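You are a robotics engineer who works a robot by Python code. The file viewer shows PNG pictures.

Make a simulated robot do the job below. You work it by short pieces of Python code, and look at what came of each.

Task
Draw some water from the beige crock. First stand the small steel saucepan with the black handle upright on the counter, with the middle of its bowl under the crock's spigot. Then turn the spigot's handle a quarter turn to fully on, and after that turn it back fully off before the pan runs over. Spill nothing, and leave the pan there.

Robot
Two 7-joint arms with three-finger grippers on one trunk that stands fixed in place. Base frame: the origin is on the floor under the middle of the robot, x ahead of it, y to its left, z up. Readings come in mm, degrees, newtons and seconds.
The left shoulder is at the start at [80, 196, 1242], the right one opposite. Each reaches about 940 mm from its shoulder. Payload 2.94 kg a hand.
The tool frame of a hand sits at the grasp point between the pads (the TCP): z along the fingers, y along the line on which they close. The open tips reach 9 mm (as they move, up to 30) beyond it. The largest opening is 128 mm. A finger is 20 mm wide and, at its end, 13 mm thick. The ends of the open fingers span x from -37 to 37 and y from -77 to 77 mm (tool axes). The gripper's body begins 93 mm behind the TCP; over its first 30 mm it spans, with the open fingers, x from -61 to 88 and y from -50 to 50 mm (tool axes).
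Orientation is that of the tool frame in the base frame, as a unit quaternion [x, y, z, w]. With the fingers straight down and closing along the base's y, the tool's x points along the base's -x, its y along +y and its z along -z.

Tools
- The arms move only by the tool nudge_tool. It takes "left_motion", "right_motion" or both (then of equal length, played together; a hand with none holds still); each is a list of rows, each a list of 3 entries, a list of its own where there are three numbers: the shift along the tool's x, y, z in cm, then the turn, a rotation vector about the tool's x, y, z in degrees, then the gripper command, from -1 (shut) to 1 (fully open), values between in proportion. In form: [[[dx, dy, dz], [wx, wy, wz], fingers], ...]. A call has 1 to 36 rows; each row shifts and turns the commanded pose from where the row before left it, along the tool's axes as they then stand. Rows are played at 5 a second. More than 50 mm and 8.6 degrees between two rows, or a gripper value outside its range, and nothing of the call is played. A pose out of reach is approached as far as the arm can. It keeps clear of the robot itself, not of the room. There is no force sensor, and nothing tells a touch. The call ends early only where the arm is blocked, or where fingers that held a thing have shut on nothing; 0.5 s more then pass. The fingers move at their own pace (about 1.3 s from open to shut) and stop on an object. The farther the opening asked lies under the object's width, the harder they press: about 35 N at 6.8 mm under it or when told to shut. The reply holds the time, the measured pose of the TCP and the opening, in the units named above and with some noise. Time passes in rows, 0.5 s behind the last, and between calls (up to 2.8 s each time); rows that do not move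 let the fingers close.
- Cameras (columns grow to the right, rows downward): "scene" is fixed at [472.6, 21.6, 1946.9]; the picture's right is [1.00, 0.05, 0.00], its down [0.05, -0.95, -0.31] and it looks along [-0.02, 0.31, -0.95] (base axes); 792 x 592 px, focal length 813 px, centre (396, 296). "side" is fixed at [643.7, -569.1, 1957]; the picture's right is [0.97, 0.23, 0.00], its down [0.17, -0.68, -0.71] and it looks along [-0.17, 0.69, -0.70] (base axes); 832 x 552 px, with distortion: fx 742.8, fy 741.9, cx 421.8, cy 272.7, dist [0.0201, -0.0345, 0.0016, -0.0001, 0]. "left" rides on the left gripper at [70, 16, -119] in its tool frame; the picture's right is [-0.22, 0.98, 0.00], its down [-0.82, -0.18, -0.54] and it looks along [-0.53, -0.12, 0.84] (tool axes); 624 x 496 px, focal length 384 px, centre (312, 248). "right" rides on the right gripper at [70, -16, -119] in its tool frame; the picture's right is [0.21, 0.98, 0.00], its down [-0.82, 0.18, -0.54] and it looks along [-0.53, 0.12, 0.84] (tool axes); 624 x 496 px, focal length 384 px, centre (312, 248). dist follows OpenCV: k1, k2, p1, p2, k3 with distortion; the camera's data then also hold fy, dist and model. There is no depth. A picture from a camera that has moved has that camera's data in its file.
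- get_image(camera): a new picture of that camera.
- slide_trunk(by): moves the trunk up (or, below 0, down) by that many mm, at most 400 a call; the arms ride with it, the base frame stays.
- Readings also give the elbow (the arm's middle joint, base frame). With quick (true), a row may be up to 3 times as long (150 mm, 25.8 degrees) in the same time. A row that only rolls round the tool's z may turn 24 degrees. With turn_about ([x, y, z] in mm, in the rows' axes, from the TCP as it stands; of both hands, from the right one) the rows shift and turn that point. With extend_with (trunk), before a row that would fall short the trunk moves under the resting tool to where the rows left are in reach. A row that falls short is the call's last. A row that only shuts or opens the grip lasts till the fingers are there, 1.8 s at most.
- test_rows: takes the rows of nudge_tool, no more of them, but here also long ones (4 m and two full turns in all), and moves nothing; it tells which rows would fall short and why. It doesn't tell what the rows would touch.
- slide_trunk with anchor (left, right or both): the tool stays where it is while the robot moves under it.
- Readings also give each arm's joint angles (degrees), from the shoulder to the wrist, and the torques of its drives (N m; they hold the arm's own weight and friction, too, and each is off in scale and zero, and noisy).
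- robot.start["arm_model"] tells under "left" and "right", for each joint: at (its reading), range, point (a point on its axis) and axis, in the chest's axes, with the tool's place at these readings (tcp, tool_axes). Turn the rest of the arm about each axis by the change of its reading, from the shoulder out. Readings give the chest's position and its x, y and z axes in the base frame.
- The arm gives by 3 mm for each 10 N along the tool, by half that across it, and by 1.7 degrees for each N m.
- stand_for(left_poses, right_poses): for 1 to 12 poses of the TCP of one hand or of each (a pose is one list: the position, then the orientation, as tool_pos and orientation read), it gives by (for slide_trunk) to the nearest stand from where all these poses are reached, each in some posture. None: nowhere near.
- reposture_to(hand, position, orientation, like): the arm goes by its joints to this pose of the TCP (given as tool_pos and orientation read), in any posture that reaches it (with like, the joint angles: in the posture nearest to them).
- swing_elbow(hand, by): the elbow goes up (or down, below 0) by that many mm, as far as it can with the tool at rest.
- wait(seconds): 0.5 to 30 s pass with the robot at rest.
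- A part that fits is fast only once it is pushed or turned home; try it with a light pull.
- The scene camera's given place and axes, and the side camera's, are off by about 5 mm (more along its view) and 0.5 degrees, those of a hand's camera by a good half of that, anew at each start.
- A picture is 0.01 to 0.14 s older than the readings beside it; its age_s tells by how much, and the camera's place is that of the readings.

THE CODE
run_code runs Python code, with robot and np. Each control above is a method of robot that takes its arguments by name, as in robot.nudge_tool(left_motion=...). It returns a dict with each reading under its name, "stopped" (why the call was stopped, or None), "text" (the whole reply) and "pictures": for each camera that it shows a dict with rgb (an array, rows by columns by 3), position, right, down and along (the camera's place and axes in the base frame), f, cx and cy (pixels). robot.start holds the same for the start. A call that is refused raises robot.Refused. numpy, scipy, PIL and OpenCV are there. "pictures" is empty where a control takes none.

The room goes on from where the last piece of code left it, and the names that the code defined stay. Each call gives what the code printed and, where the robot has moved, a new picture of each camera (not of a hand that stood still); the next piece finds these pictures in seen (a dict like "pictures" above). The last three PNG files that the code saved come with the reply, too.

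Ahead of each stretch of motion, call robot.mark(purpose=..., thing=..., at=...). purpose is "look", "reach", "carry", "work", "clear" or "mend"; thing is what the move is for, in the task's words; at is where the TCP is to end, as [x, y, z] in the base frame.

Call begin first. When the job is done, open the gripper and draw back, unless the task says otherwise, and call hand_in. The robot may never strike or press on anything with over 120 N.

Request:
begin()

```text
The code runs in /workdir/runs/start0.
t: 0.0
left_tool_pos: [371.5, 380.9, 1319.0]
left_orientation: [0.001, 1.0, -0.001, 0.0]
left_gripper_width: 128.1
left_joint angles: [56.8, 133.4, -11.6, 107.0, 134.4, -100.7, 21.0]
left_joint torques: [6.91, 14.37, 7.62, -7.12, -0.16, 0.0, -0.07]
left_elbow: [57.9, 476.5, 1474.6]
right_tool_pos: [336.6, 34.8, 1436.7]
right_orientation: [-0.001, 1.0, 0.0, 0.0]
right_gripper_width: 127.9
right_joint angles: [152.1, 49.6, -60.8, 94.0, -43.1, 113.7, -84.6]
right_joint torques: [15.97, 4.8, 7.87, -5.75, 0.09, -0.04, -0.07]
right_elbow: [344.3, -268.3, 1517.7]
trunk travel left (down, up): [-455.0, 92.0]
chest position: [41.7, 0.1, 1249.2]
chest axes: [[0.9156, 0.0, -0.4021], [0.0, 1.0, 0.0], [0.4021, 0.0, 0.9156]]
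at 0 s; pictures: scene, right, left, side
```

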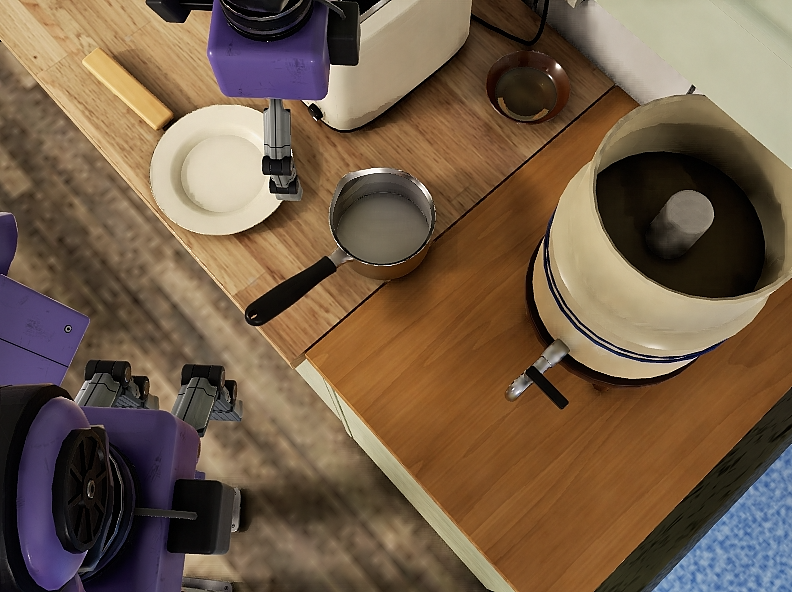

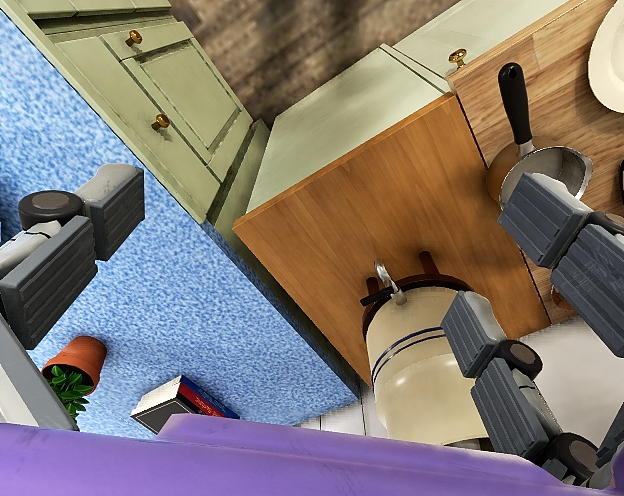

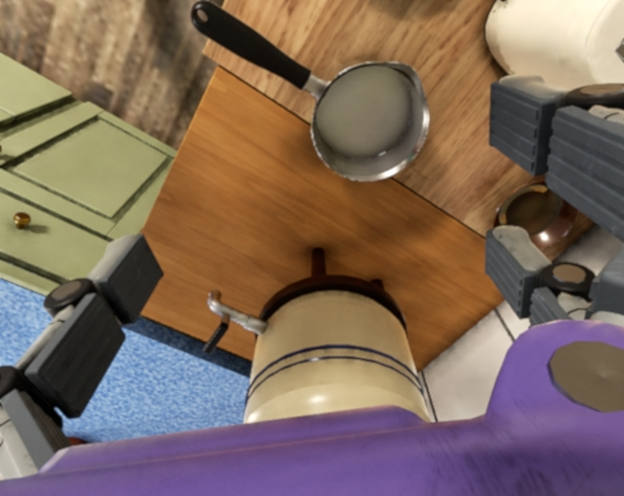

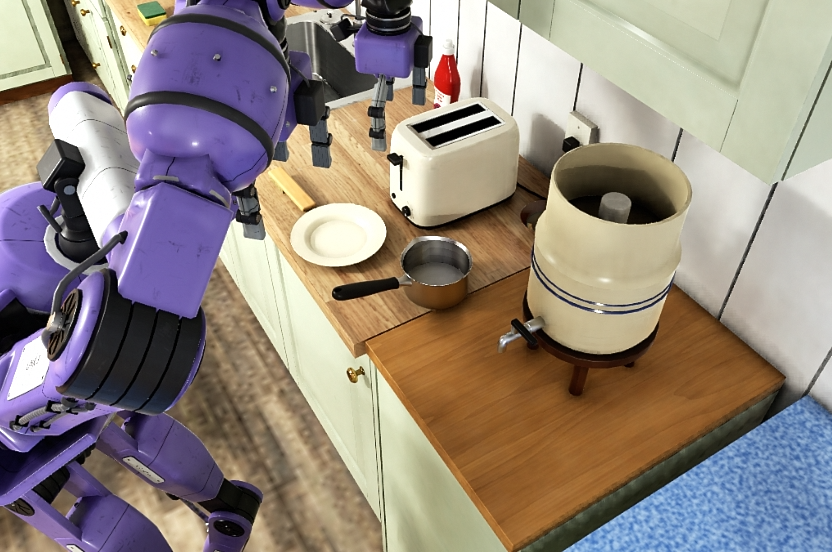

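```python
from PIL import Image
import json
S=robot.start
print(S.keys())
for k,v in S.items():
    if k not in('pictures',): print(k,v)
P=S['pictures']
for c in P:
    print(c,{k:v for k,v in P[c].items() if k!='rgb'})
def crop(p,box,s,name):
    im=Image.fromarray(p['rgb'] if isinstance(p,dict) else p).crop(box)
    im=im.resize((im.width*s,im.height*s),Image.BICUBIC); im.save(name)
crop(P['scene'],(480,310,600,430),8,'a.png')
crop(P['side'],(470,280,590,400),8,'b.png')
crop(P['left'],(180,270,300,390),8,'c.png')
```

```text
dict_keys(['stopped', 'text', 't', 'left_tool_pos', 'left_orientation', 'left_gripper_width', 'left_joint angles', 'left_joint torques', 'left_elbow', 'right_tool_pos', 'right_orientation', 'right_gripper_width', 'right_joint angles', 'right_joint torques', 'right_elbow', 'trunk travel left (down, up)', 'chest position', 'chest axes', 'pictures', 'arm_model'])
stopped None
text t: 0.0
left_tool_pos: [371.5, 380.9, 1319.0]
left_orientation: [0.001, 1.0, -0.001, 0.0]
left_gripper_width: 128.1
left_joint angles: [56.8, 133.4, -11.6, 107.0, 134.4, -100.7, 21.0]
left_joint torques: [6.91, 14.37, 7.62, -7.12, -0.16, 0.0, -0.07]
left_elbow: [57.9, 476.5, 1474.6]
right_tool_pos: [336.6, 34.8, 1436.7]
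right_orientation: [-0.001, 1.0, 0.0, 0.0]
right_gripper_width: 127.9
right_joint angles: [152.1, 49.6, -60.8, 94.0, -43.1, 113.7, -84.6]
right_joint torques: [15.97, 4.8, 7.87, -5.75, 0.09, -0.04, -0.07]
right_elbow: [344.3, -268.3, 1517.7]
trunk travel left (down, up): [-455.0, 92.0]
chest position: [41.7, 0.1, 1249.2]
chest axes: [[0.9156, 0.0, -0.4021], [0.0, 1.0, 0.0], [0.4021, 0.0, 0.9156]]
t 0.0
left_tool_pos [371.5, 380.9, 1319.0]
left_orientation [0.001, 1.0, -0.001, 0.0]
left_gripper_width 128.1
left_joint angles [56.8, 133.4, -11.6, 107.0, 134.4, -100.7, 21.0]
left_joint torques [6.91, 14.37, 7.62, -7.12, -0.16, 0.0, -0.07]
left_elbow [57.9, 476.5, 1474.6]
right_tool_pos [336.6, 34.8, 1436.7]
right_orientation [-0.001, 1.0, 0.0, 0.0]
right_gripper_width 127.9
right_joint angles [152.1, 49.6, -60.8, 94.0, -43.1, 113.7, -84.6]
right_joint torques [15.97, 4.8, 7.87, -5.75, 0.09, -0.04, -0.07]
right_elbow [344.3, -268.3, 1517.7]
trunk travel left (down, up) [-455.0, 92.0]
chest position [41.7, 0.1, 1249.2]
chest axes [[0.9156, 0.0, -0.4021], [0.0, 1.0, 0.0], [0.4021, 0.0, 0.9156]]
arm_model {'left': {'at': [56.84, 133.35, -11.59, 107.04, 134.37, -100.71, 21.03], 'range': [[-66.0, 170.0], [-23.0, 147.0], [-147.0, 147.0], [2.0, 144.0], [-164.0, 164.0], [-115.0, 115.0], [-172.0, 172.0]], 'point': [[20.0, 125.6, 0.0], [38.1, 195.7, 9.3], [-2.2, 281.5, 63.5], [-74.8, 477.8, 212.1], [2.7, 462.2, 291.4], [177.4, 381.5, 414.5], [199.5, 381.5, 364.1]], 'axis': [[0.0, -0.9553, -0.2955], [0.547, -0.2474, 0.7997], [0.3691, -0.7862, -0.4957], [0.6261, 0.6045, -0.4925], [-0.7649, 0.3532, -0.5387], [-0.3293, -0.9331, -0.1442], [-0.4018, 0.0002, 0.9157]], 'slides': [False, False, False, False, False, False, False], 'tcp': [273.1, 381.4, 196.6], 'tool_axes': [[-0.9157, 0.0007, -0.4018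], [0.0008, 1.0, 0.0001], [0.4018, -0.0002, -0.9157]]}, 'right': {'at': [152.07, 49.58, -60.76, 94.04, -43.12, 113.65, -84.61], 'range': [[-66.0, 170.0], [-23.0, 147.0], [-147.0, 147.0], [2.0, 144.0], [-164.0, 164.0], [-115.0, 115.0], [-172.0, 172.0]], 'point': [[20.0, -125.6, 0.0], [30.1, -186.6, 38.8], [73.3, -218.4, 133.9], [167.4, -264.7, 368.2], [153.5, -173.8, 432.1], [98.6, 34.6, 508.2], [120.7, 34.6, 457.8]], 'axis': [[0.0, -0.9553, 0.2955], [0.8835, -0.1384, -0.4474], [0.3955, -0.2914, 0.8711], [-0.8935, -0.3416, 0.2914], [-0.24, 0.9119, 0.3331], [-0.9116, -0.0937, -0.4003], [0.4021, 0.0003, -0.9156]], 'slides': [False, False, False, False, False, False, False], 'tcp': [194.3, 34.6, 290.3], 'tool_axes': [[-0.9156, 0.0002, -0.4021], [0.0001, 1.0, 0.0004], [0.4021, 0.0003, -0.9156]]}}
scene {'position': array([ 472.6,   21.6, 1946.9]), 'right': array([0.9987, 0.0501, 0.    ]), 'down': array([ 0.0477, -0.951 , -0.3056]), 'along': array([-0.0153,  0.3052, -0.9522]), 'f': 813.3, 'cx': 396.0, 'cy': 296.0, 'age_s': 0.056}
right {'position': array([ 267. ,   18. , 1555.4]), 'right': array([-2.125e-01,  9.772e-01,  3.000e-04]), 'down': array([0.822 , 0.1786, 0.5408]), 'along': array([ 0.5283,  0.1152, -0.8412]), 'f': 383.5, 'cx': 312.0, 'cy': 248.0, 'age_s': 0.031}
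left {'position': array([ 299.8,  398. , 1438.9]), 'right': array([2.153e-01, 9.765e-01, 1.000e-04]), 'down': array([ 0.8224, -0.1814,  0.5392]), 'along': array([ 0.5265, -0.116 , -0.8422]), 'f': 383.5, 'cx': 312.0, 'cy': 248.0, 'age_s': 0.038}
side {'position': array([ 643.7, -569.1, 1957. ]), 'right': array([0.9721, 0.2346, 0.    ]), 'down': array([ 0.1652, -0.6846, -0.71  ]), 'along': array([-0.1666,  0.6901, -0.7042]), 'f': 742.8, 'cx': 421.8, 'cy': 272.7, 'fy': 741.9, 'dist': array([ 0.0201, -0.0345,  0.0016, -0.0001,  0.    ]), 'model': 'radial', 'age_s': 0.098}
at 0 s; pictures: a.png, b.png, c.png
```

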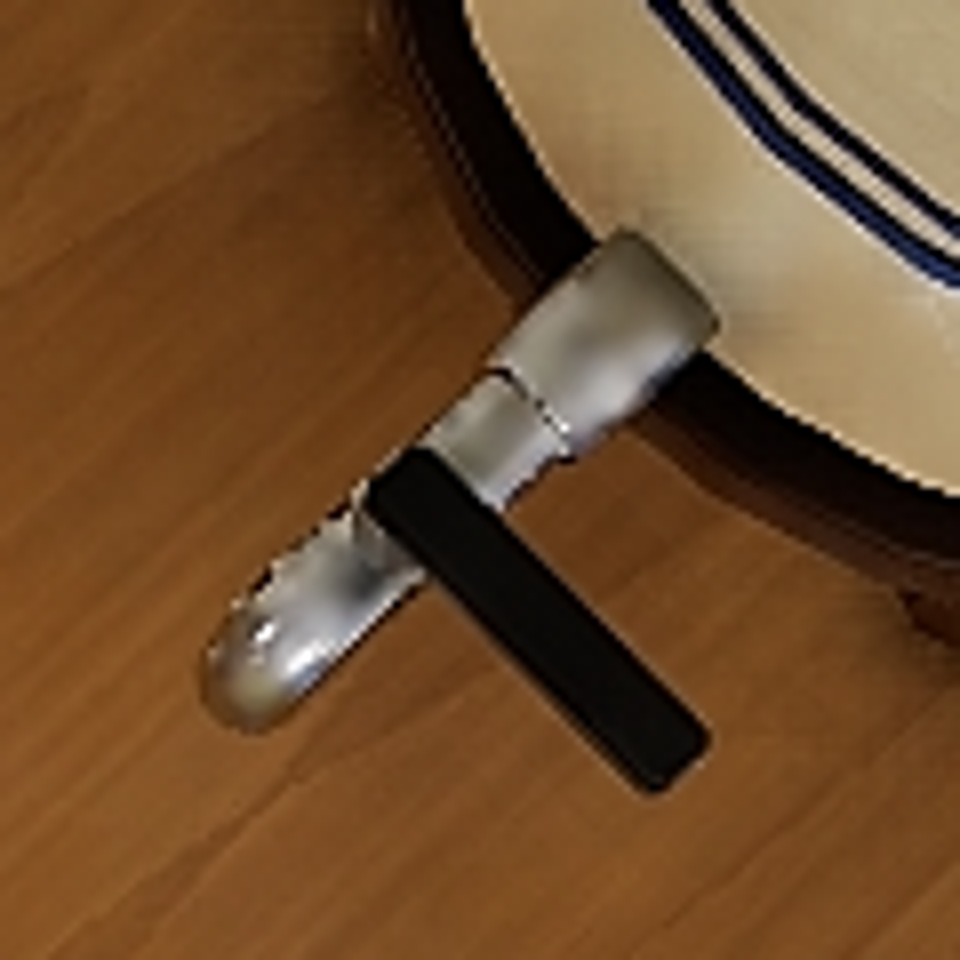

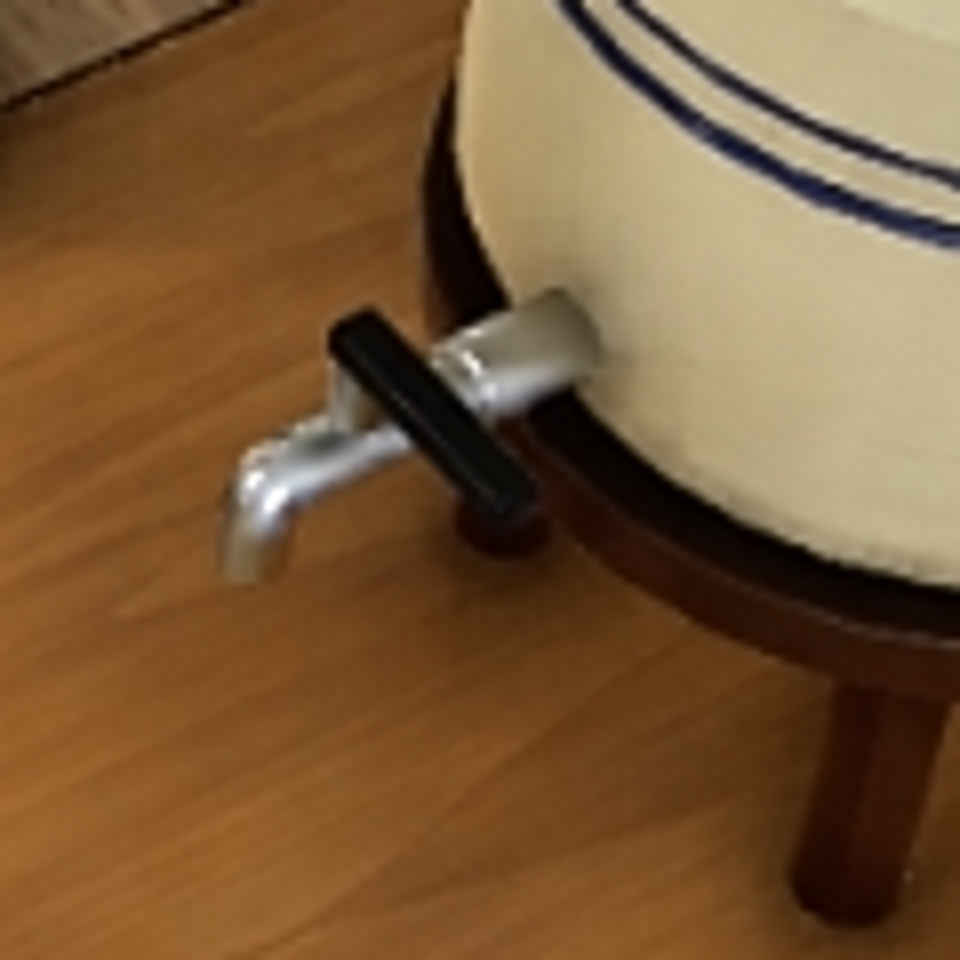

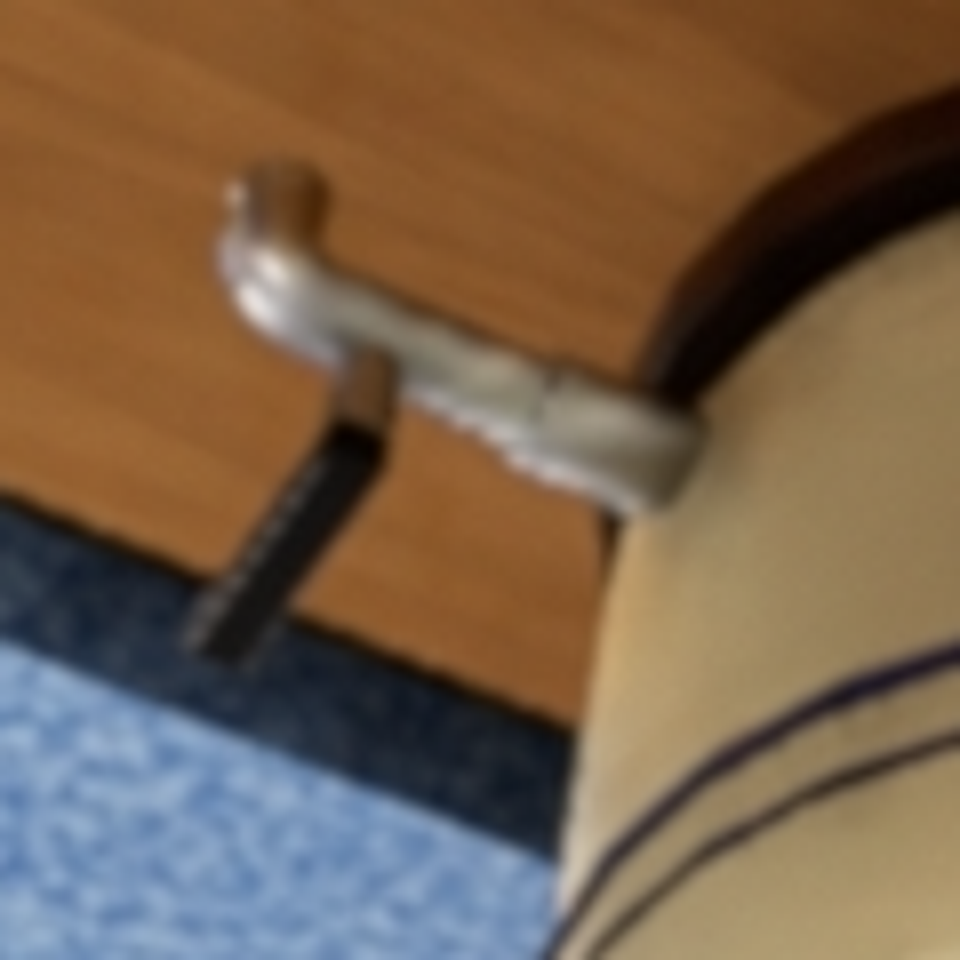

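```python
crop(P['scene'],(235,150,455,350),5,'a.png')
crop(P['side'],(320,220,490,370),6,'b.png')
crop(P['left'],(180,0,440,200),4,'c.png')
```

```text
at 0 s; pictures: a.png, b.png, c.png
```

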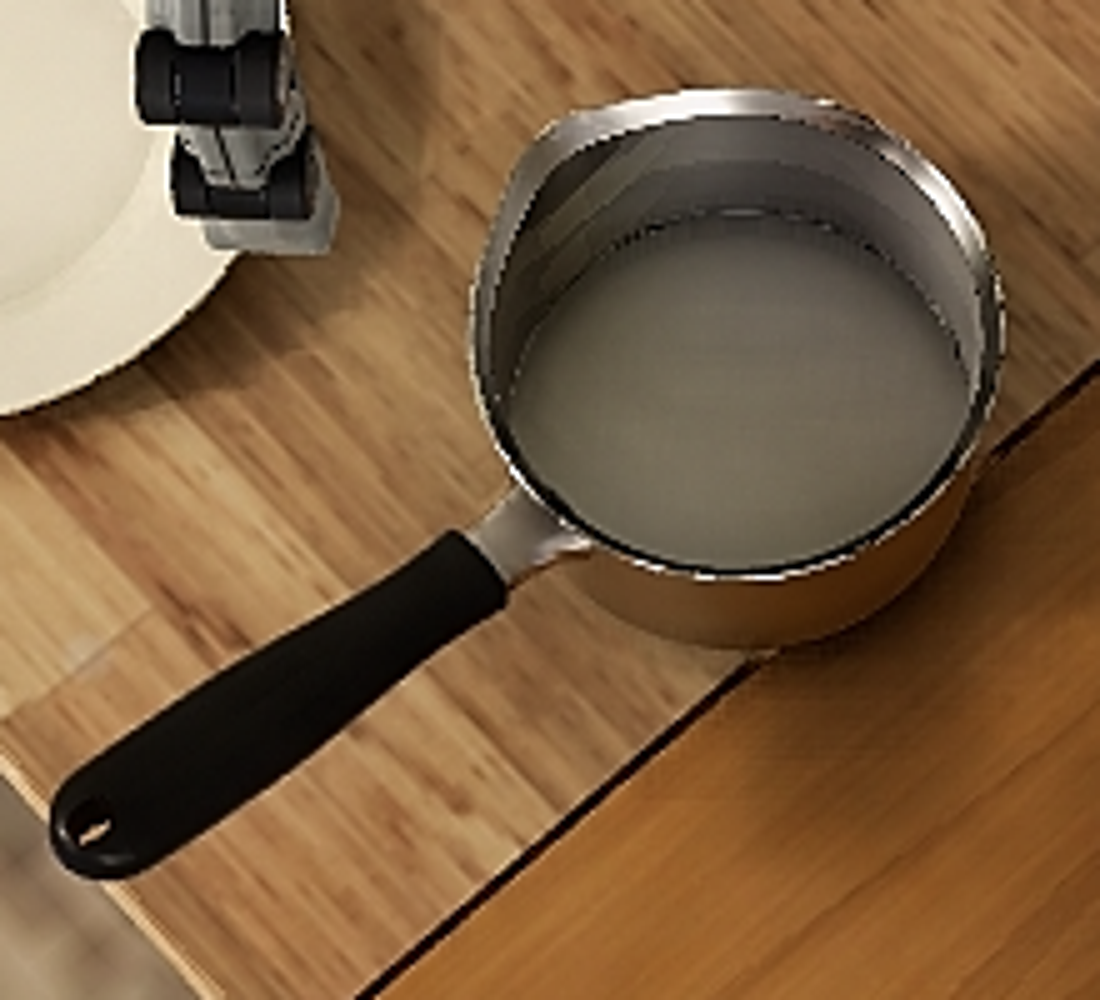

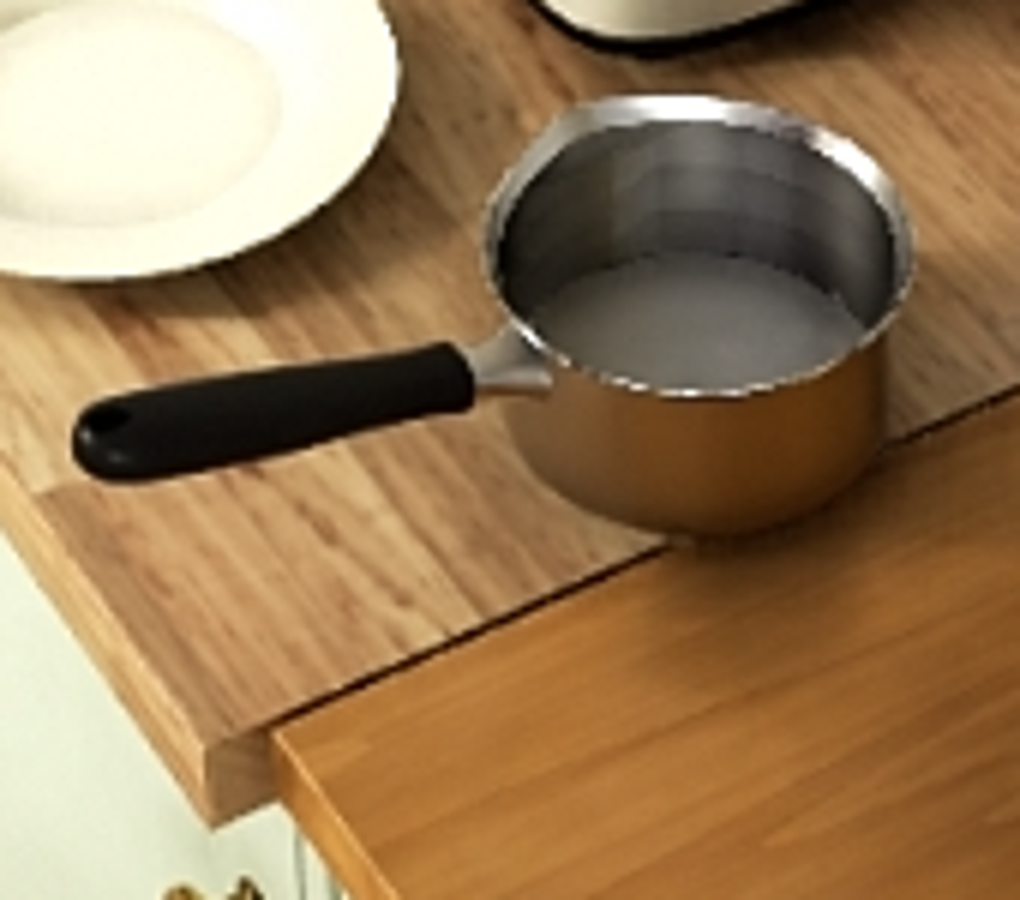

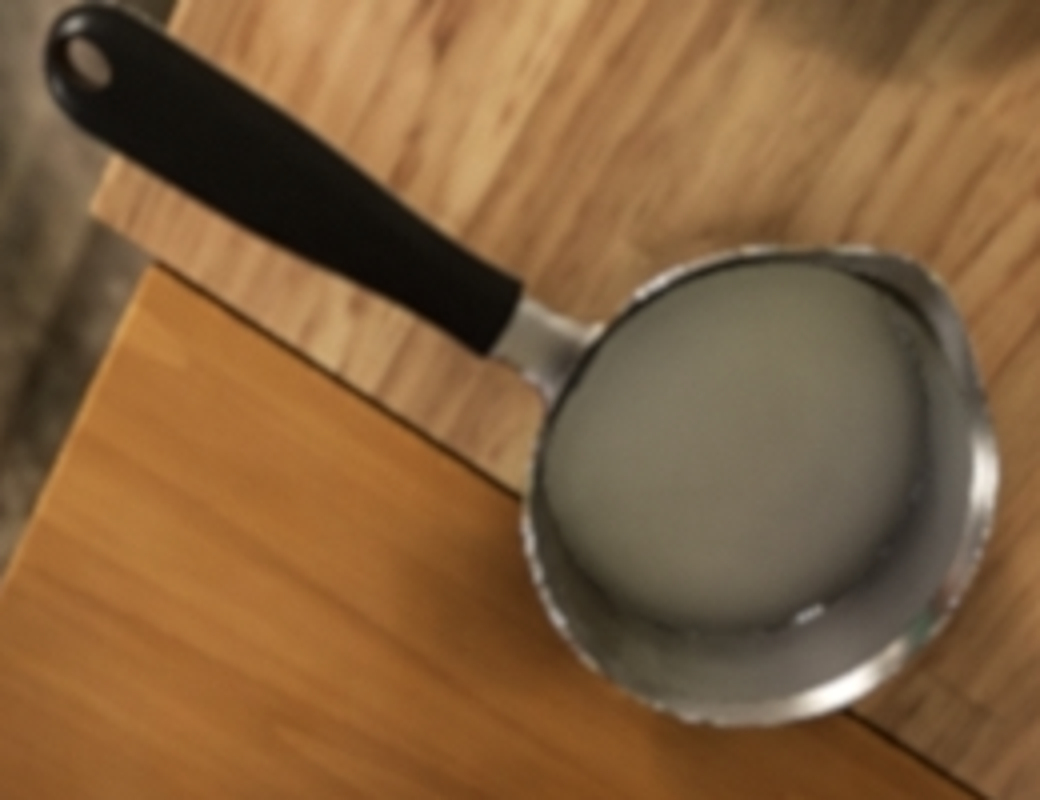

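```python
crop(P['right'],(340,235,460,355),8,'a.png')
crop(P['right'],(430,40,610,220),5,'b.png')
crop(P['side'],(480,130,720,410),4,'c.png')
```

```text
at 0 s; pictures: a.png, b.png, c.png
```

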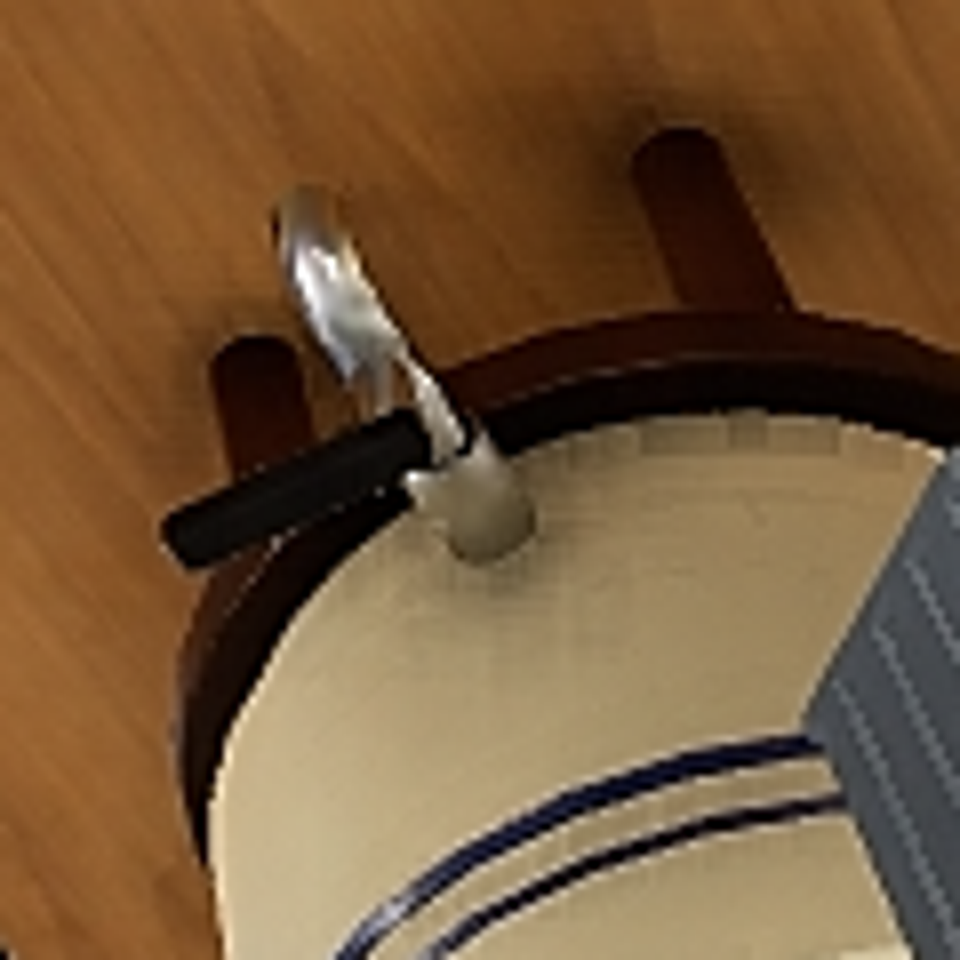

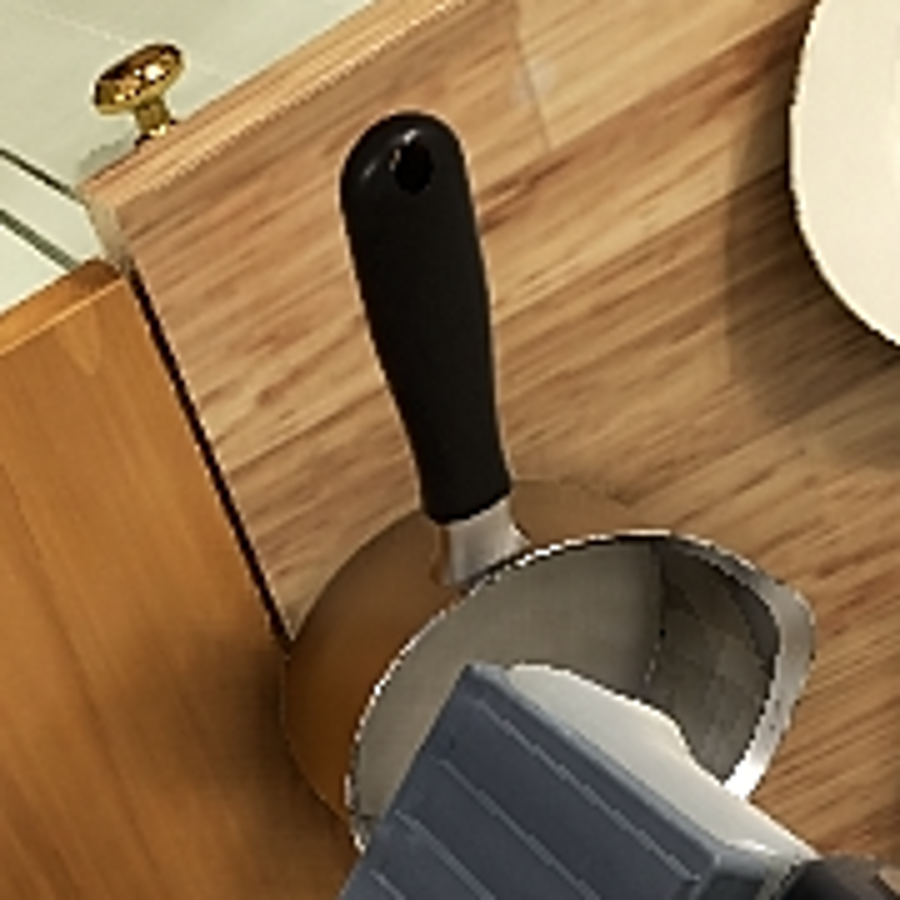

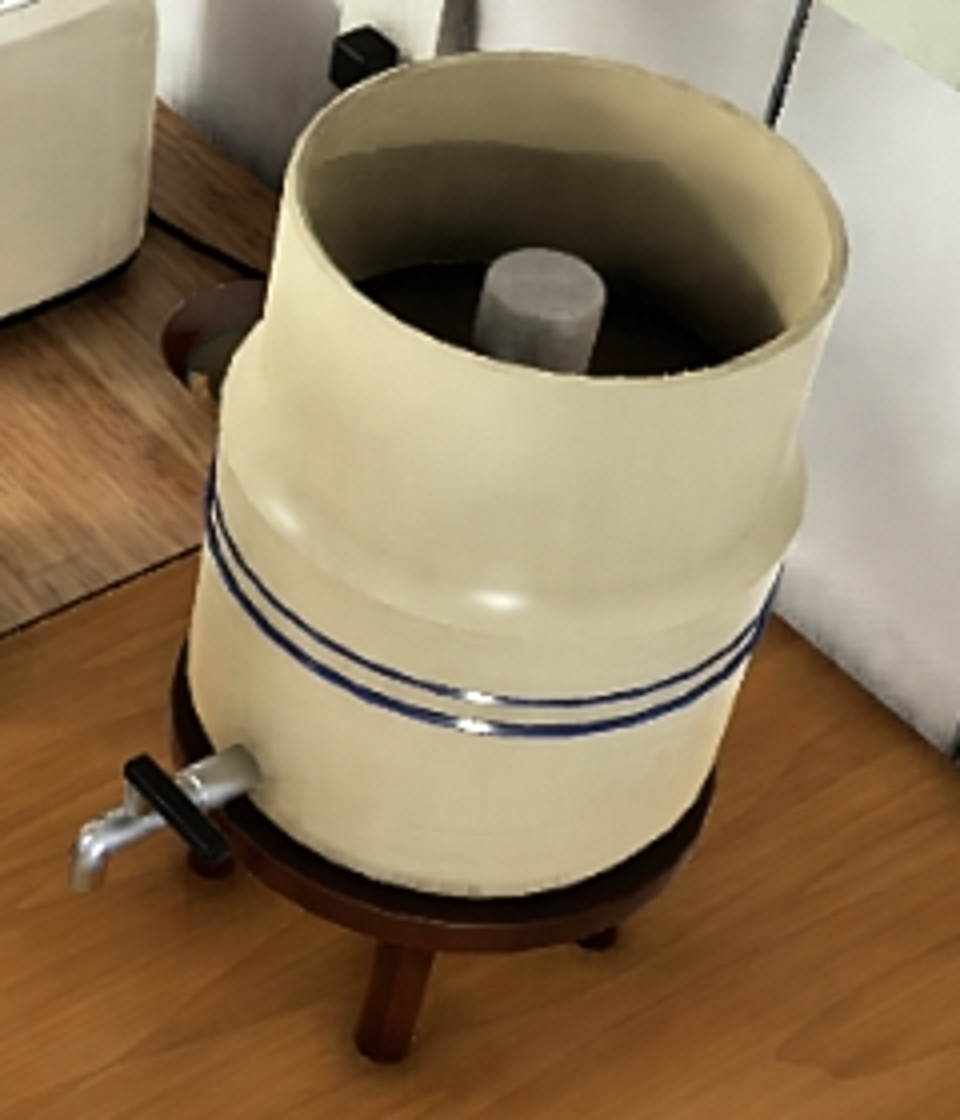

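```python
import cv2
from scipy.spatial.transform import Rotation as Rot
from scipy.optimize import least_squares
def camR(p): 
    M=np.array([p['right'],p['down'],p['along']]).T
    u,s,vt=np.linalg.svd(M); return u@vt
def proj(p,X):
    X=np.atleast_2d(X).astype(float)
    c=(X-p['position'])@camR(p)
    x=c[:,0]/c[:,2]; y=c[:,1]/c[:,2]
    if 'dist' in p:
        k1,k2,p1,p2,k3=p['dist']; r2=x*x+y*y; rad=1+k1*r2+k2*r2**2+k3*r2**3
        x,y=x*rad+2*p1*x*y+p2*(r2+2*x*x), y*rad+p1*(r2+2*y*y)+2*p2*x*y
    return np.c_[p['f']*x+p['cx'],p.get('fy',p['f'])*y+p['cy']]
def ray(p,uv):
    K=np.array([[p['f'],0,p['cx']],[0,p.get('fy',p['f']),p['cy']],[0,0,1]])
    n=cv2.undistortPoints(np.array(uv,float).reshape(1,1,2),K,np.array(p.get('dist',np.zeros(5)))).ravel()
    d=camR(p)@np.array([n[0],n[1],1]); return d/np.linalg.norm(d)
def onz(p,uv,z):
    d=ray(p,uv); return p['position']+d*(z-p['position'][2])/d[2]
def tri(obs):
    A=np.zeros((3,3));b=np.zeros(3)
    for p,uv in obs:
        d=ray(p,uv);M=np.eye(3)-np.outer(d,d);A+=M;b+=M@p['position']
    X=np.linalg.solve(A,b)
    return X,[np.round(proj(p,X)[0]-uv,1).tolist() for p,uv in obs]
np.set_printoptions(precision=1,suppress=True)
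def C(o,s,u,v): return np.array([o[0]+u/s,o[1]+v/s])
pts={
'levtip':{'scene':C((480,310),8,682,765),'side':C((470,280),8,515,495),'left':C((180,270),8,225,660),'right':C((340,235),8,178,548)},
'levroot':{'scene':C((480,310),8,395,472),'side':C((470,280),8,352,318),'right':C((340,235),8,422,440)},
'spout':{'side':C((470,280),8,243,568),'left':C((180,270),8,283,185),'right':C((340,235),8,303,210)},
'corner':{'scene':np.array([306.5,352.5]),'side':C((320,220),6,277,730),'left':C((180,0),4,160,265),'right':C((430,40),5,125,277)},
'hole':{'scene':C((235,150),5,90,818),'side':C((320,220),6,107,414),'left':C((180,0),4,86,62),'right':C((430,40),5,413,168)},
'hroot':{'scene':C((235,150),5,483,560),'side':C((320,220),6,463,362),'left':C((180,0),4,506,320),'right':C((430,40),5,475,512)},
}
for k,o in pts.items(): print(k,*tri([(P[c],uv) for c,uv in o.items()]))
def multi(items,name,s=8,h=20):
    ims=[]
    for p,(u,v) in items:
        im=Image.fromarray(p['rgb']).crop((u-h,v-h,u+h,v+h)).resize((2*h*s,2*h*s),Image.BICUBIC); ims.append(np.array(im))
    while len(ims)%4: ims.append(np.zeros_like(ims[0]))
    Image.fromarray(np.vstack([np.hstack(ims[i:i+4]) for i in range(0,len(ims),4)])).save(name)
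multi([(P['scene'],(300,355)),(P['side'],(360,345)),(P['left'],(215,60)),(P['right'],(452,88)),
(P['scene'],(615,88)),(P['side'],(780,378)),(P['left'],(420,370)),(P['right'],(235,228)),
(P['side'],(511,540)),(P['right'],(372,385)),(P['left'],(500,303)),(P['right'],(548,322))],'a.png')
```

```text
levtip [ 643.4  181.7 1089.9] [[-0.8, 1.5], [3.2, -2.3], [-1.5, -2.0], [-0.0, -0.8]]
levroot [ 605.4  219.1 1089.2] [[-0.9, 1.9], [2.3, -2.2], [-0.4, -2.0]]
spout [ 592.7  197.9 1034.8] [[3.1, -2.5], [-1.4, -1.2], [-1.2, -2.1]]
corner [340.5 269.4 902. ] [[-1.1, 2.1], [2.6, -1.4], [0.3, -0.9], [-0.2, -1.4]]
hole [ 286.3  291.4 1006.1] [[-0.0, 0.7], [2.2, -1.1], [-0.5, -1.0], [-0.5, -2.5]]
hroot [372.  375.9 967.4] [[-0.1, 0.9], [2.1, -1.9], [0.2, 0.8], [-0.8, -3.2]]
at 0 s; pictures: a.png
```

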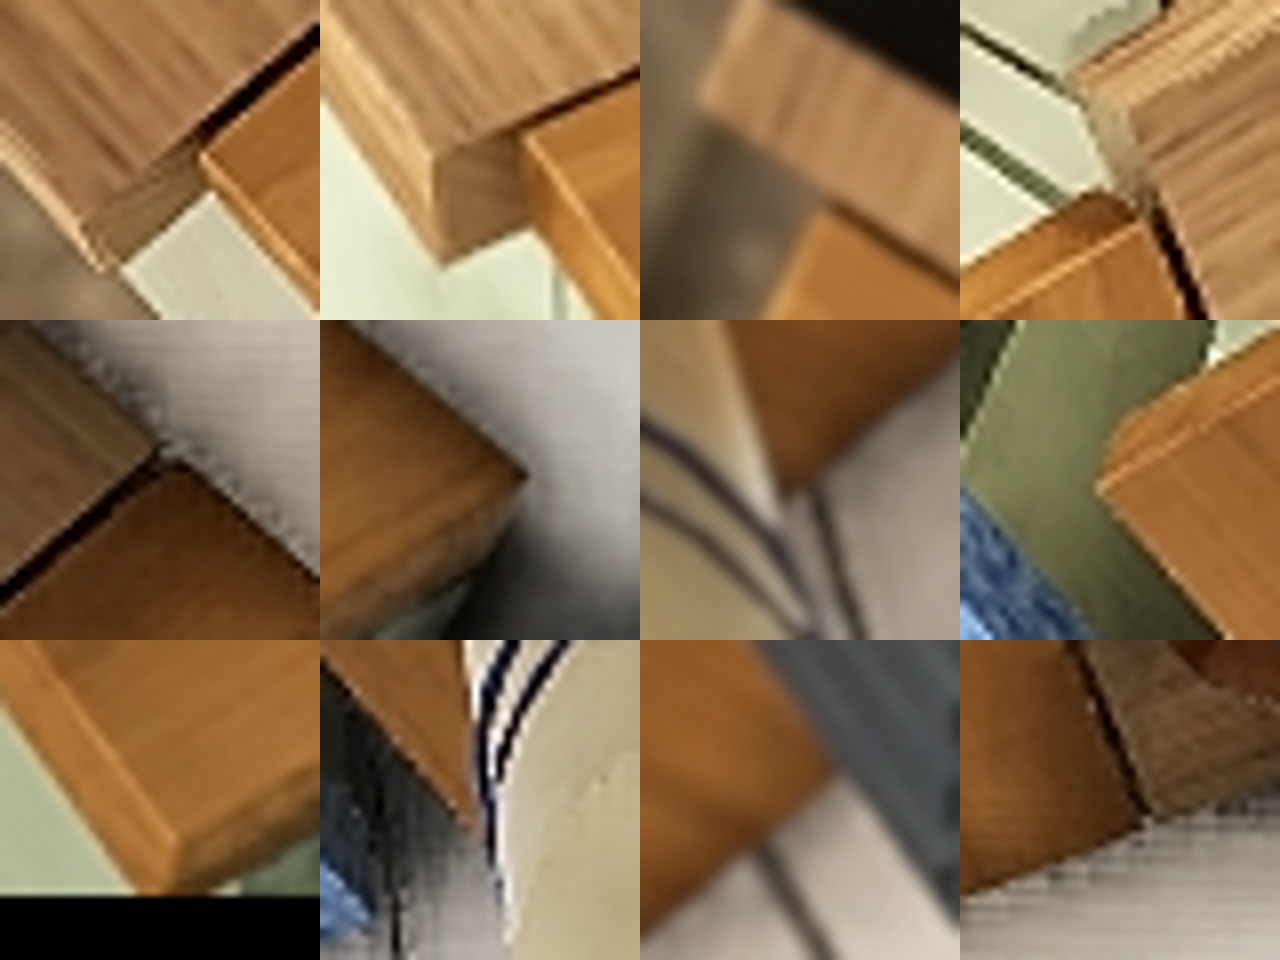

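```python
A=np.array
pts['corner']={'scene':A([305.4,354.4]),'side':A([365.6,342.3]),'left':A([218.5,66]),'right':A([454.9,95.8])}
pts['bcorner']={'scene':A([290.6,363.5]),'side':A([354.5,344.1]),'left':A([202.9,52.8]),'right':A([451.8,82])}
pts['farleft']={'scene':A([616.5,85.8]),'right':A([550.9,324.8])}
pts['nearright']={'side':A([513,545.6]),'right':A([232.4,229])}
pts['farright']={'side':A([785.9,377.4]),'left':A([418.8,372.5])}
cams=['scene','side','left','right']
def adj(p,d):
    q=dict(p); Rr=Rot.from_rotvec(np.radians(d[3:])).as_matrix()
    q['position']=p['position']+d[:3]
    for k in('right','down','along'): q[k]=Rr@p[k]
    return q
names=list(pts)
def res(x):
    r=[]
    Q={c:adj(P[c],x[6*i:6*i+6]) for i,c in enumerate(cams)}
    for i,c in enumerate(cams):
        s=1 if i<2 else .55
        r+=list(x[6*i:6*i+3]/(4*s))+list(x[6*i+3:6*i+6]/(.3*s))
    X=x[24:].reshape(-1,3)
    for n,Xi in zip(names,X):
        for c,uv in pts[n].items(): r+=list((proj(Q[c],Xi)[0]-uv)/(0.5 if 'corner' in n else 1.0))
    z=[X[names.index(n)][2] for n in('corner','farleft','nearright','farright')]
    r+=list((A(z)-np.mean(z))/0.5)
    return A(r)
x0=np.r_[np.zeros(24),np.concatenate([tri([(P[c],uv) for c,uv in pts[n].items()])[0] for n in names])]
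sol=least_squares(res,x0)
np.set_printoptions(precision=2,suppress=True)
print(sol.cost,sol.x[:24].reshape(4,6))
D={c:sol.x[6*i:6*i+6] for i,c in enumerate(cams)}
Q={c:adj(P[c],D[c]) for c in cams}
for n,Xi in zip(names,sol.x[24:].reshape(-1,3)): print(n,Xi,[np.round(proj(Q[c],Xi)[0]-uv,1).tolist() for c,uv in pts[n].items()])
# pan rim
rim={'scene':[C((235,150),5,*a) for a in[(740,88),(880,125),(960,200),(1003,320),(975,450),(900,530),(740,580),(600,545),(510,470),(473,350)]],
'side':[C((320,220),6,*a) for a in[(680,96),(800,120),(880,175),(914,245),(880,330),(800,378),(700,395),(600,378),(520,330),(484,250)]],
'left':[C((180,0),4,*a) for a in[(998,480),(965,600),(870,690),(760,725),(640,697),(555,620),(524,510),(560,380),(640,295),(740,252)]],
'right':[C((430,40),5,*a) for a in[(348,790),(375,690),(440,612),(530,552),(620,534)]]}
def fitc(obs,x0):
    def r(x): return A([np.linalg.norm(onz(Q[c],uv,x[2])[:2]-x[:2])-x[3] for c in obs for uv in obs[c]])
    s=least_squares(r,x0); return s.x,s.fun
print(fitc(rim,[430,420,980,70]))
crim={'side':[C((480,130),4,*a) for a in[(285,185),(350,88),(500,50),(700,90),(820,185),(848,260),(790,350),(640,380),(450,338),(330,262)]],
'scene':[A(a) for a in[(591,180),(610,130),(650,101),(700,95),(610,243),(660,284),(720,299),(770,290)]]}
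print(fitc(crim,[740,330,1350,100]))
```

```text
404.8502827550326 [[-1.94 -1.36 -3.89 -0.05 -0.45  0.02]
 [ 6.24 -1.57 -8.92  0.78 -2.12  2.38]
 [-4.19  3.38  5.76  0.48 -1.23 -1.52]
 [ 2.89 -2.5  -1.89 -0.27 -0.1   0.55]]
levtip [ 645.74  178.76 1098.01] [[-1.0, 0.4], [-0.4, 0.4], [0.5, -1.4], [-0.5, 3.3]]
levroot [ 609.08  218.04 1092.16] [[-1.0, -0.3], [0.4, 0.9], [0.0, 1.1]]
spout [ 596.64  196.1  1039.94] [[-0.5, -0.3], [0.2, -1.0], [-0.9, 1.3]]
corner [345.89 270.02 883.11] [[0.6, 0.5], [0.7, 0.8], [1.3, -1.3], [-0.9, -0.7]]
hole [289.28 293.56 988.87] [[-0.1, -0.2], [2.0, -1.0], [-0.1, 0.1], [-0.8, -1.5]]
hroot [377.56 378.73 956.14] [[0.4, -1.1], [3.4, -0.6], [-1.8, -1.5], [-0.6, -0.6]]
bcorner [327.25 255.76 889.68] [[-0.1, -0.0], [-0.4, -0.0], [0.2, 0.3], [0.0, -0.1]]
farleft [774.78 707.54 882.14] [[0.0, -0.6], [-0.9, -0.7]]
nearright [681.59 -43.47 882.68] [[-1.4, 5.7], [7.5, 0.7]]
farright [1097.01  451.15  880.49] [[-3.5, -9.1], [-6.7, 13.2]]
(array([439.78, 438.47, 972.58,  69.91]), array([ -1.34,  -1.12,  -1.54,  -1.26,  -0.29,  -0.46,  -0.59,  -0.59,
         0.39,  -1.25,  -0.6 ,  -6.87, -10.08, -10.08,  -8.46,  -4.88,
         0.62,   5.44,   8.5 ,   7.54,   8.39,  12.43,  11.51,   9.25,
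         3.56,  -0.12,  -3.79,  -6.68,  -7.01,  -4.91,  -1.75,   0.21,
         1.14,   3.01,   1.68]))
(array([ 717.92,  326.89, 1311.53,   95.39]), array([ 7.26,  1.94, -0.09, -0.11, -1.91, -0.54,  1.14, -0.29, -0.23,
        4.04, -3.92, -2.37,  0.11,  1.44, -4.46, -4.63, -1.19,  3.79]))
at 0 s; pictures: none, as the robot has not moved
```

```python
del pts['farright']
names=list(pts)
def res(x):
    r=[]
    Q={c:adj(P[c],x[6*i:6*i+6]) for i,c in enumerate(cams)}
    for i,c in enumerate(cams):
        s=1 if i<2 else .55
        r+=list(x[6*i:6*i+3]/(4*s))+list(x[6*i+3:6*i+6]/(.3*s))
    X=x[24:].reshape(-1,3)
    for n,Xi in zip(names,X):
        for c,uv in pts[n].items(): r+=list((proj(Q[c],Xi)[0]-uv)/(0.5 if 'corner' in n else 1.0))
    z=[X[names.index(n)][2] for n in('corner','farleft','nearright')]
    r+=list((A(z)-np.mean(z))/0.5)
    return A(r)
x0=np.r_[np.zeros(24),np.concatenate([tri([(P[c],uv) for c,uv in pts[n].items()])[0] for n in names])]
sol=least_squares(res,x0)
print(sol.cost,sol.x[:24].reshape(4,6))
D={c:sol.x[6*i:6*i+6] for i,c in enumerate(cams)}
Q={c:adj(P[c],D[c]) for c in cams}
XP=dict(zip(names,sol.x[24:].reshape(-1,3)))
for n,Xi in XP.items(): print(n,Xi,[np.round(proj(Q[c],Xi)[0]-uv,1).tolist() for c,uv in pts[n].items()])
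print(fitc(rim,[430,420,980,70]))
print(fitc(crim,[740,330,1350,100]))
```

```text
6.575621712553431 [[ 0.58  1.17 -0.54 -0.04  0.1  -0.09]
 [ 1.54  1.08  2.03  0.25 -0.14  0.04]
 [ 0.46 -0.82 -0.76  0.03 -0.02 -0.08]
 [-1.1   0.14  0.31  0.03  0.02  0.07]]
levtip [ 642.78  183.02 1092.69] [[-0.0, -0.1], [0.3, 0.1], [-0.5, -0.7], [0.3, 0.7]]
levroot [ 605.26  220.71 1092.33] [[0.2, 0.0], [-0.2, -0.0], [0.1, -0.1]]
spout [ 592.36  199.95 1037.94] [[0.4, -0.6], [-0.0, -0.1], [-0.5, -0.4]]
corner [340.55 268.42 908.93] [[-0.0, 0.2], [0.2, -0.4], [0.1, -0.1], [-0.2, -0.1]]
hole [ 287.31  292.08 1010.9 ] [[0.6, -0.3], [0.3, 0.4], [-0.5, -0.5], [0.1, 0.2]]
hroot [371.92 375.73 973.13] [[-0.2, -0.1], [-0.4, -0.3], [0.4, 1.0], [-0.2, -1.2]]
bcorner [322.46 255.16 911.78] [[-0.1, -0.1], [-0.3, 0.4], [-0.0, 0.2], [0.3, 0.2]]
farleft [760.84 691.37 908.9 ] [[-0.1, 0.2], [0.3, 0.4]]
nearright [661.62 -52.65 908.93] [[0.0, 0.1], [0.1, -0.1]]
(array([434.22, 437.74, 981.7 ,  68.63]), array([ 0.88,  0.62, -0.28, -0.56, -0.11, -0.6 , -0.96, -0.78,  0.67,
       -0.21,  0.62, -2.08, -2.23, -0.46,  0.12, -0.18,  0.3 ,  0.66,
        1.03, -0.01,  0.18,  2.  ,  1.17,  1.21,  0.09,  1.07,  0.94,
       -0.16, -1.01, -0.9 , -1.15, -0.42, -0.31,  1.07, -0.25]))
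(array([ 725.85,  337.27, 1299.23,   97.8 ]), array([ 2.96,  0.93, -0.67, -2.  , -2.11,  1.31,  3.97, -0.31, -4.91,
       -1.83,  1.09,  0.93,  0.73, -0.98,  0.58, -1.25, -0.41,  1.99]))
at 0 s; pictures: none, as the robot has not moved
```

```python
crop(P['side'],(220,0,450,250),4,'a.png')
crop(P['scene'],(40,340,280,592),4,'b.png')
from PIL import ImageDraw
def overlay(p,box,s,curves,name=None):
    im=Image.fromarray(p['rgb']).crop(box); im=im.resize((im.width*s,im.height*s),Image.BICUBIC)
    d=ImageDraw.Draw(im)
    for X,col in curves:
        uv=(proj(p,X)-A(box[:2]))*s
        if len(uv)==1: d.ellipse([uv[0,0]-3,uv[0,1]-3,uv[0,0]+3,uv[0,1]+3],outline=col)
        else: d.line([tuple(a) for a in uv],fill=col,width=1)
    if name: im.save(name)
    return im
def circ(c,z,r): 
    t=np.linspace(0,2*np.pi,73); return np.c_[c[0]+r*np.cos(t),c[1]+r*np.sin(t),np.full(73,z)]
cc=A([726,335.5])
cur=[(circ(cc,1299,98),'red'),(circ(cc,1185,112),'lime'),(circ(cc,1035,115),'cyan'),(circ(cc,1035,125),'yellow'),(circ(cc,1015,125),'magenta')]
a=overlay(Q['side'],(480,130,720,410),3,cur);b=overlay(Q['scene'],(490,80,792,410),3,cur);c=overlay(Q['left'],(190,230,450,430),3,cur);d=overlay(Q['right'],(330,230,530,450),3,cur)
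im=Image.new('RGB',(1630,1650));im.paste(a,(0,0));im.paste(b,(720,0));im.paste(c,(0,990));im.paste(d,(800,990));im.save('c.png')
# handle width profile from the left camera
u=A([-.7071,-.7071,0]);v=A([.7071,-.7071,0]);pc=A([434.2,437.7,0])
def onhandle(p,uv,dz=-7):
    z=990
    for i in range(8):
        X=onz(p,uv,z); r=(X-pc)@u; z=973+(r-88)*0.318+dz
    return np.round([r,(X-pc)@v,z],1)
for a in [(522,285),(440,238),(350,170),(260,98),(170,38),(110,5),(45,50),(75,122),(150,173),(250,230),(340,272),(420,312),(485,357)]: print(onhandle(Q['left'],C((180,0),4,*a)))
```

```text
[ 89.4 -10.1 966.4]
[115.2  -9.  974.6]
[143.4 -11.3 983.6]
[169.9 -14.2 992. ]
[193.3 -14.6 999.5]
[ 207.5  -13.5 1004. ]
[ 216.4    2.9 1006.8]
[ 204.9   13.6 1003.2]
[185.4  15.  997. ]
[158.7  14.6 988.5]
[134.   12.1 980.6]
[110.3  10.3 973.1]
[ 88.2  11.8 966.1]
at 0 s; pictures: a.png, b.png, c.png
```

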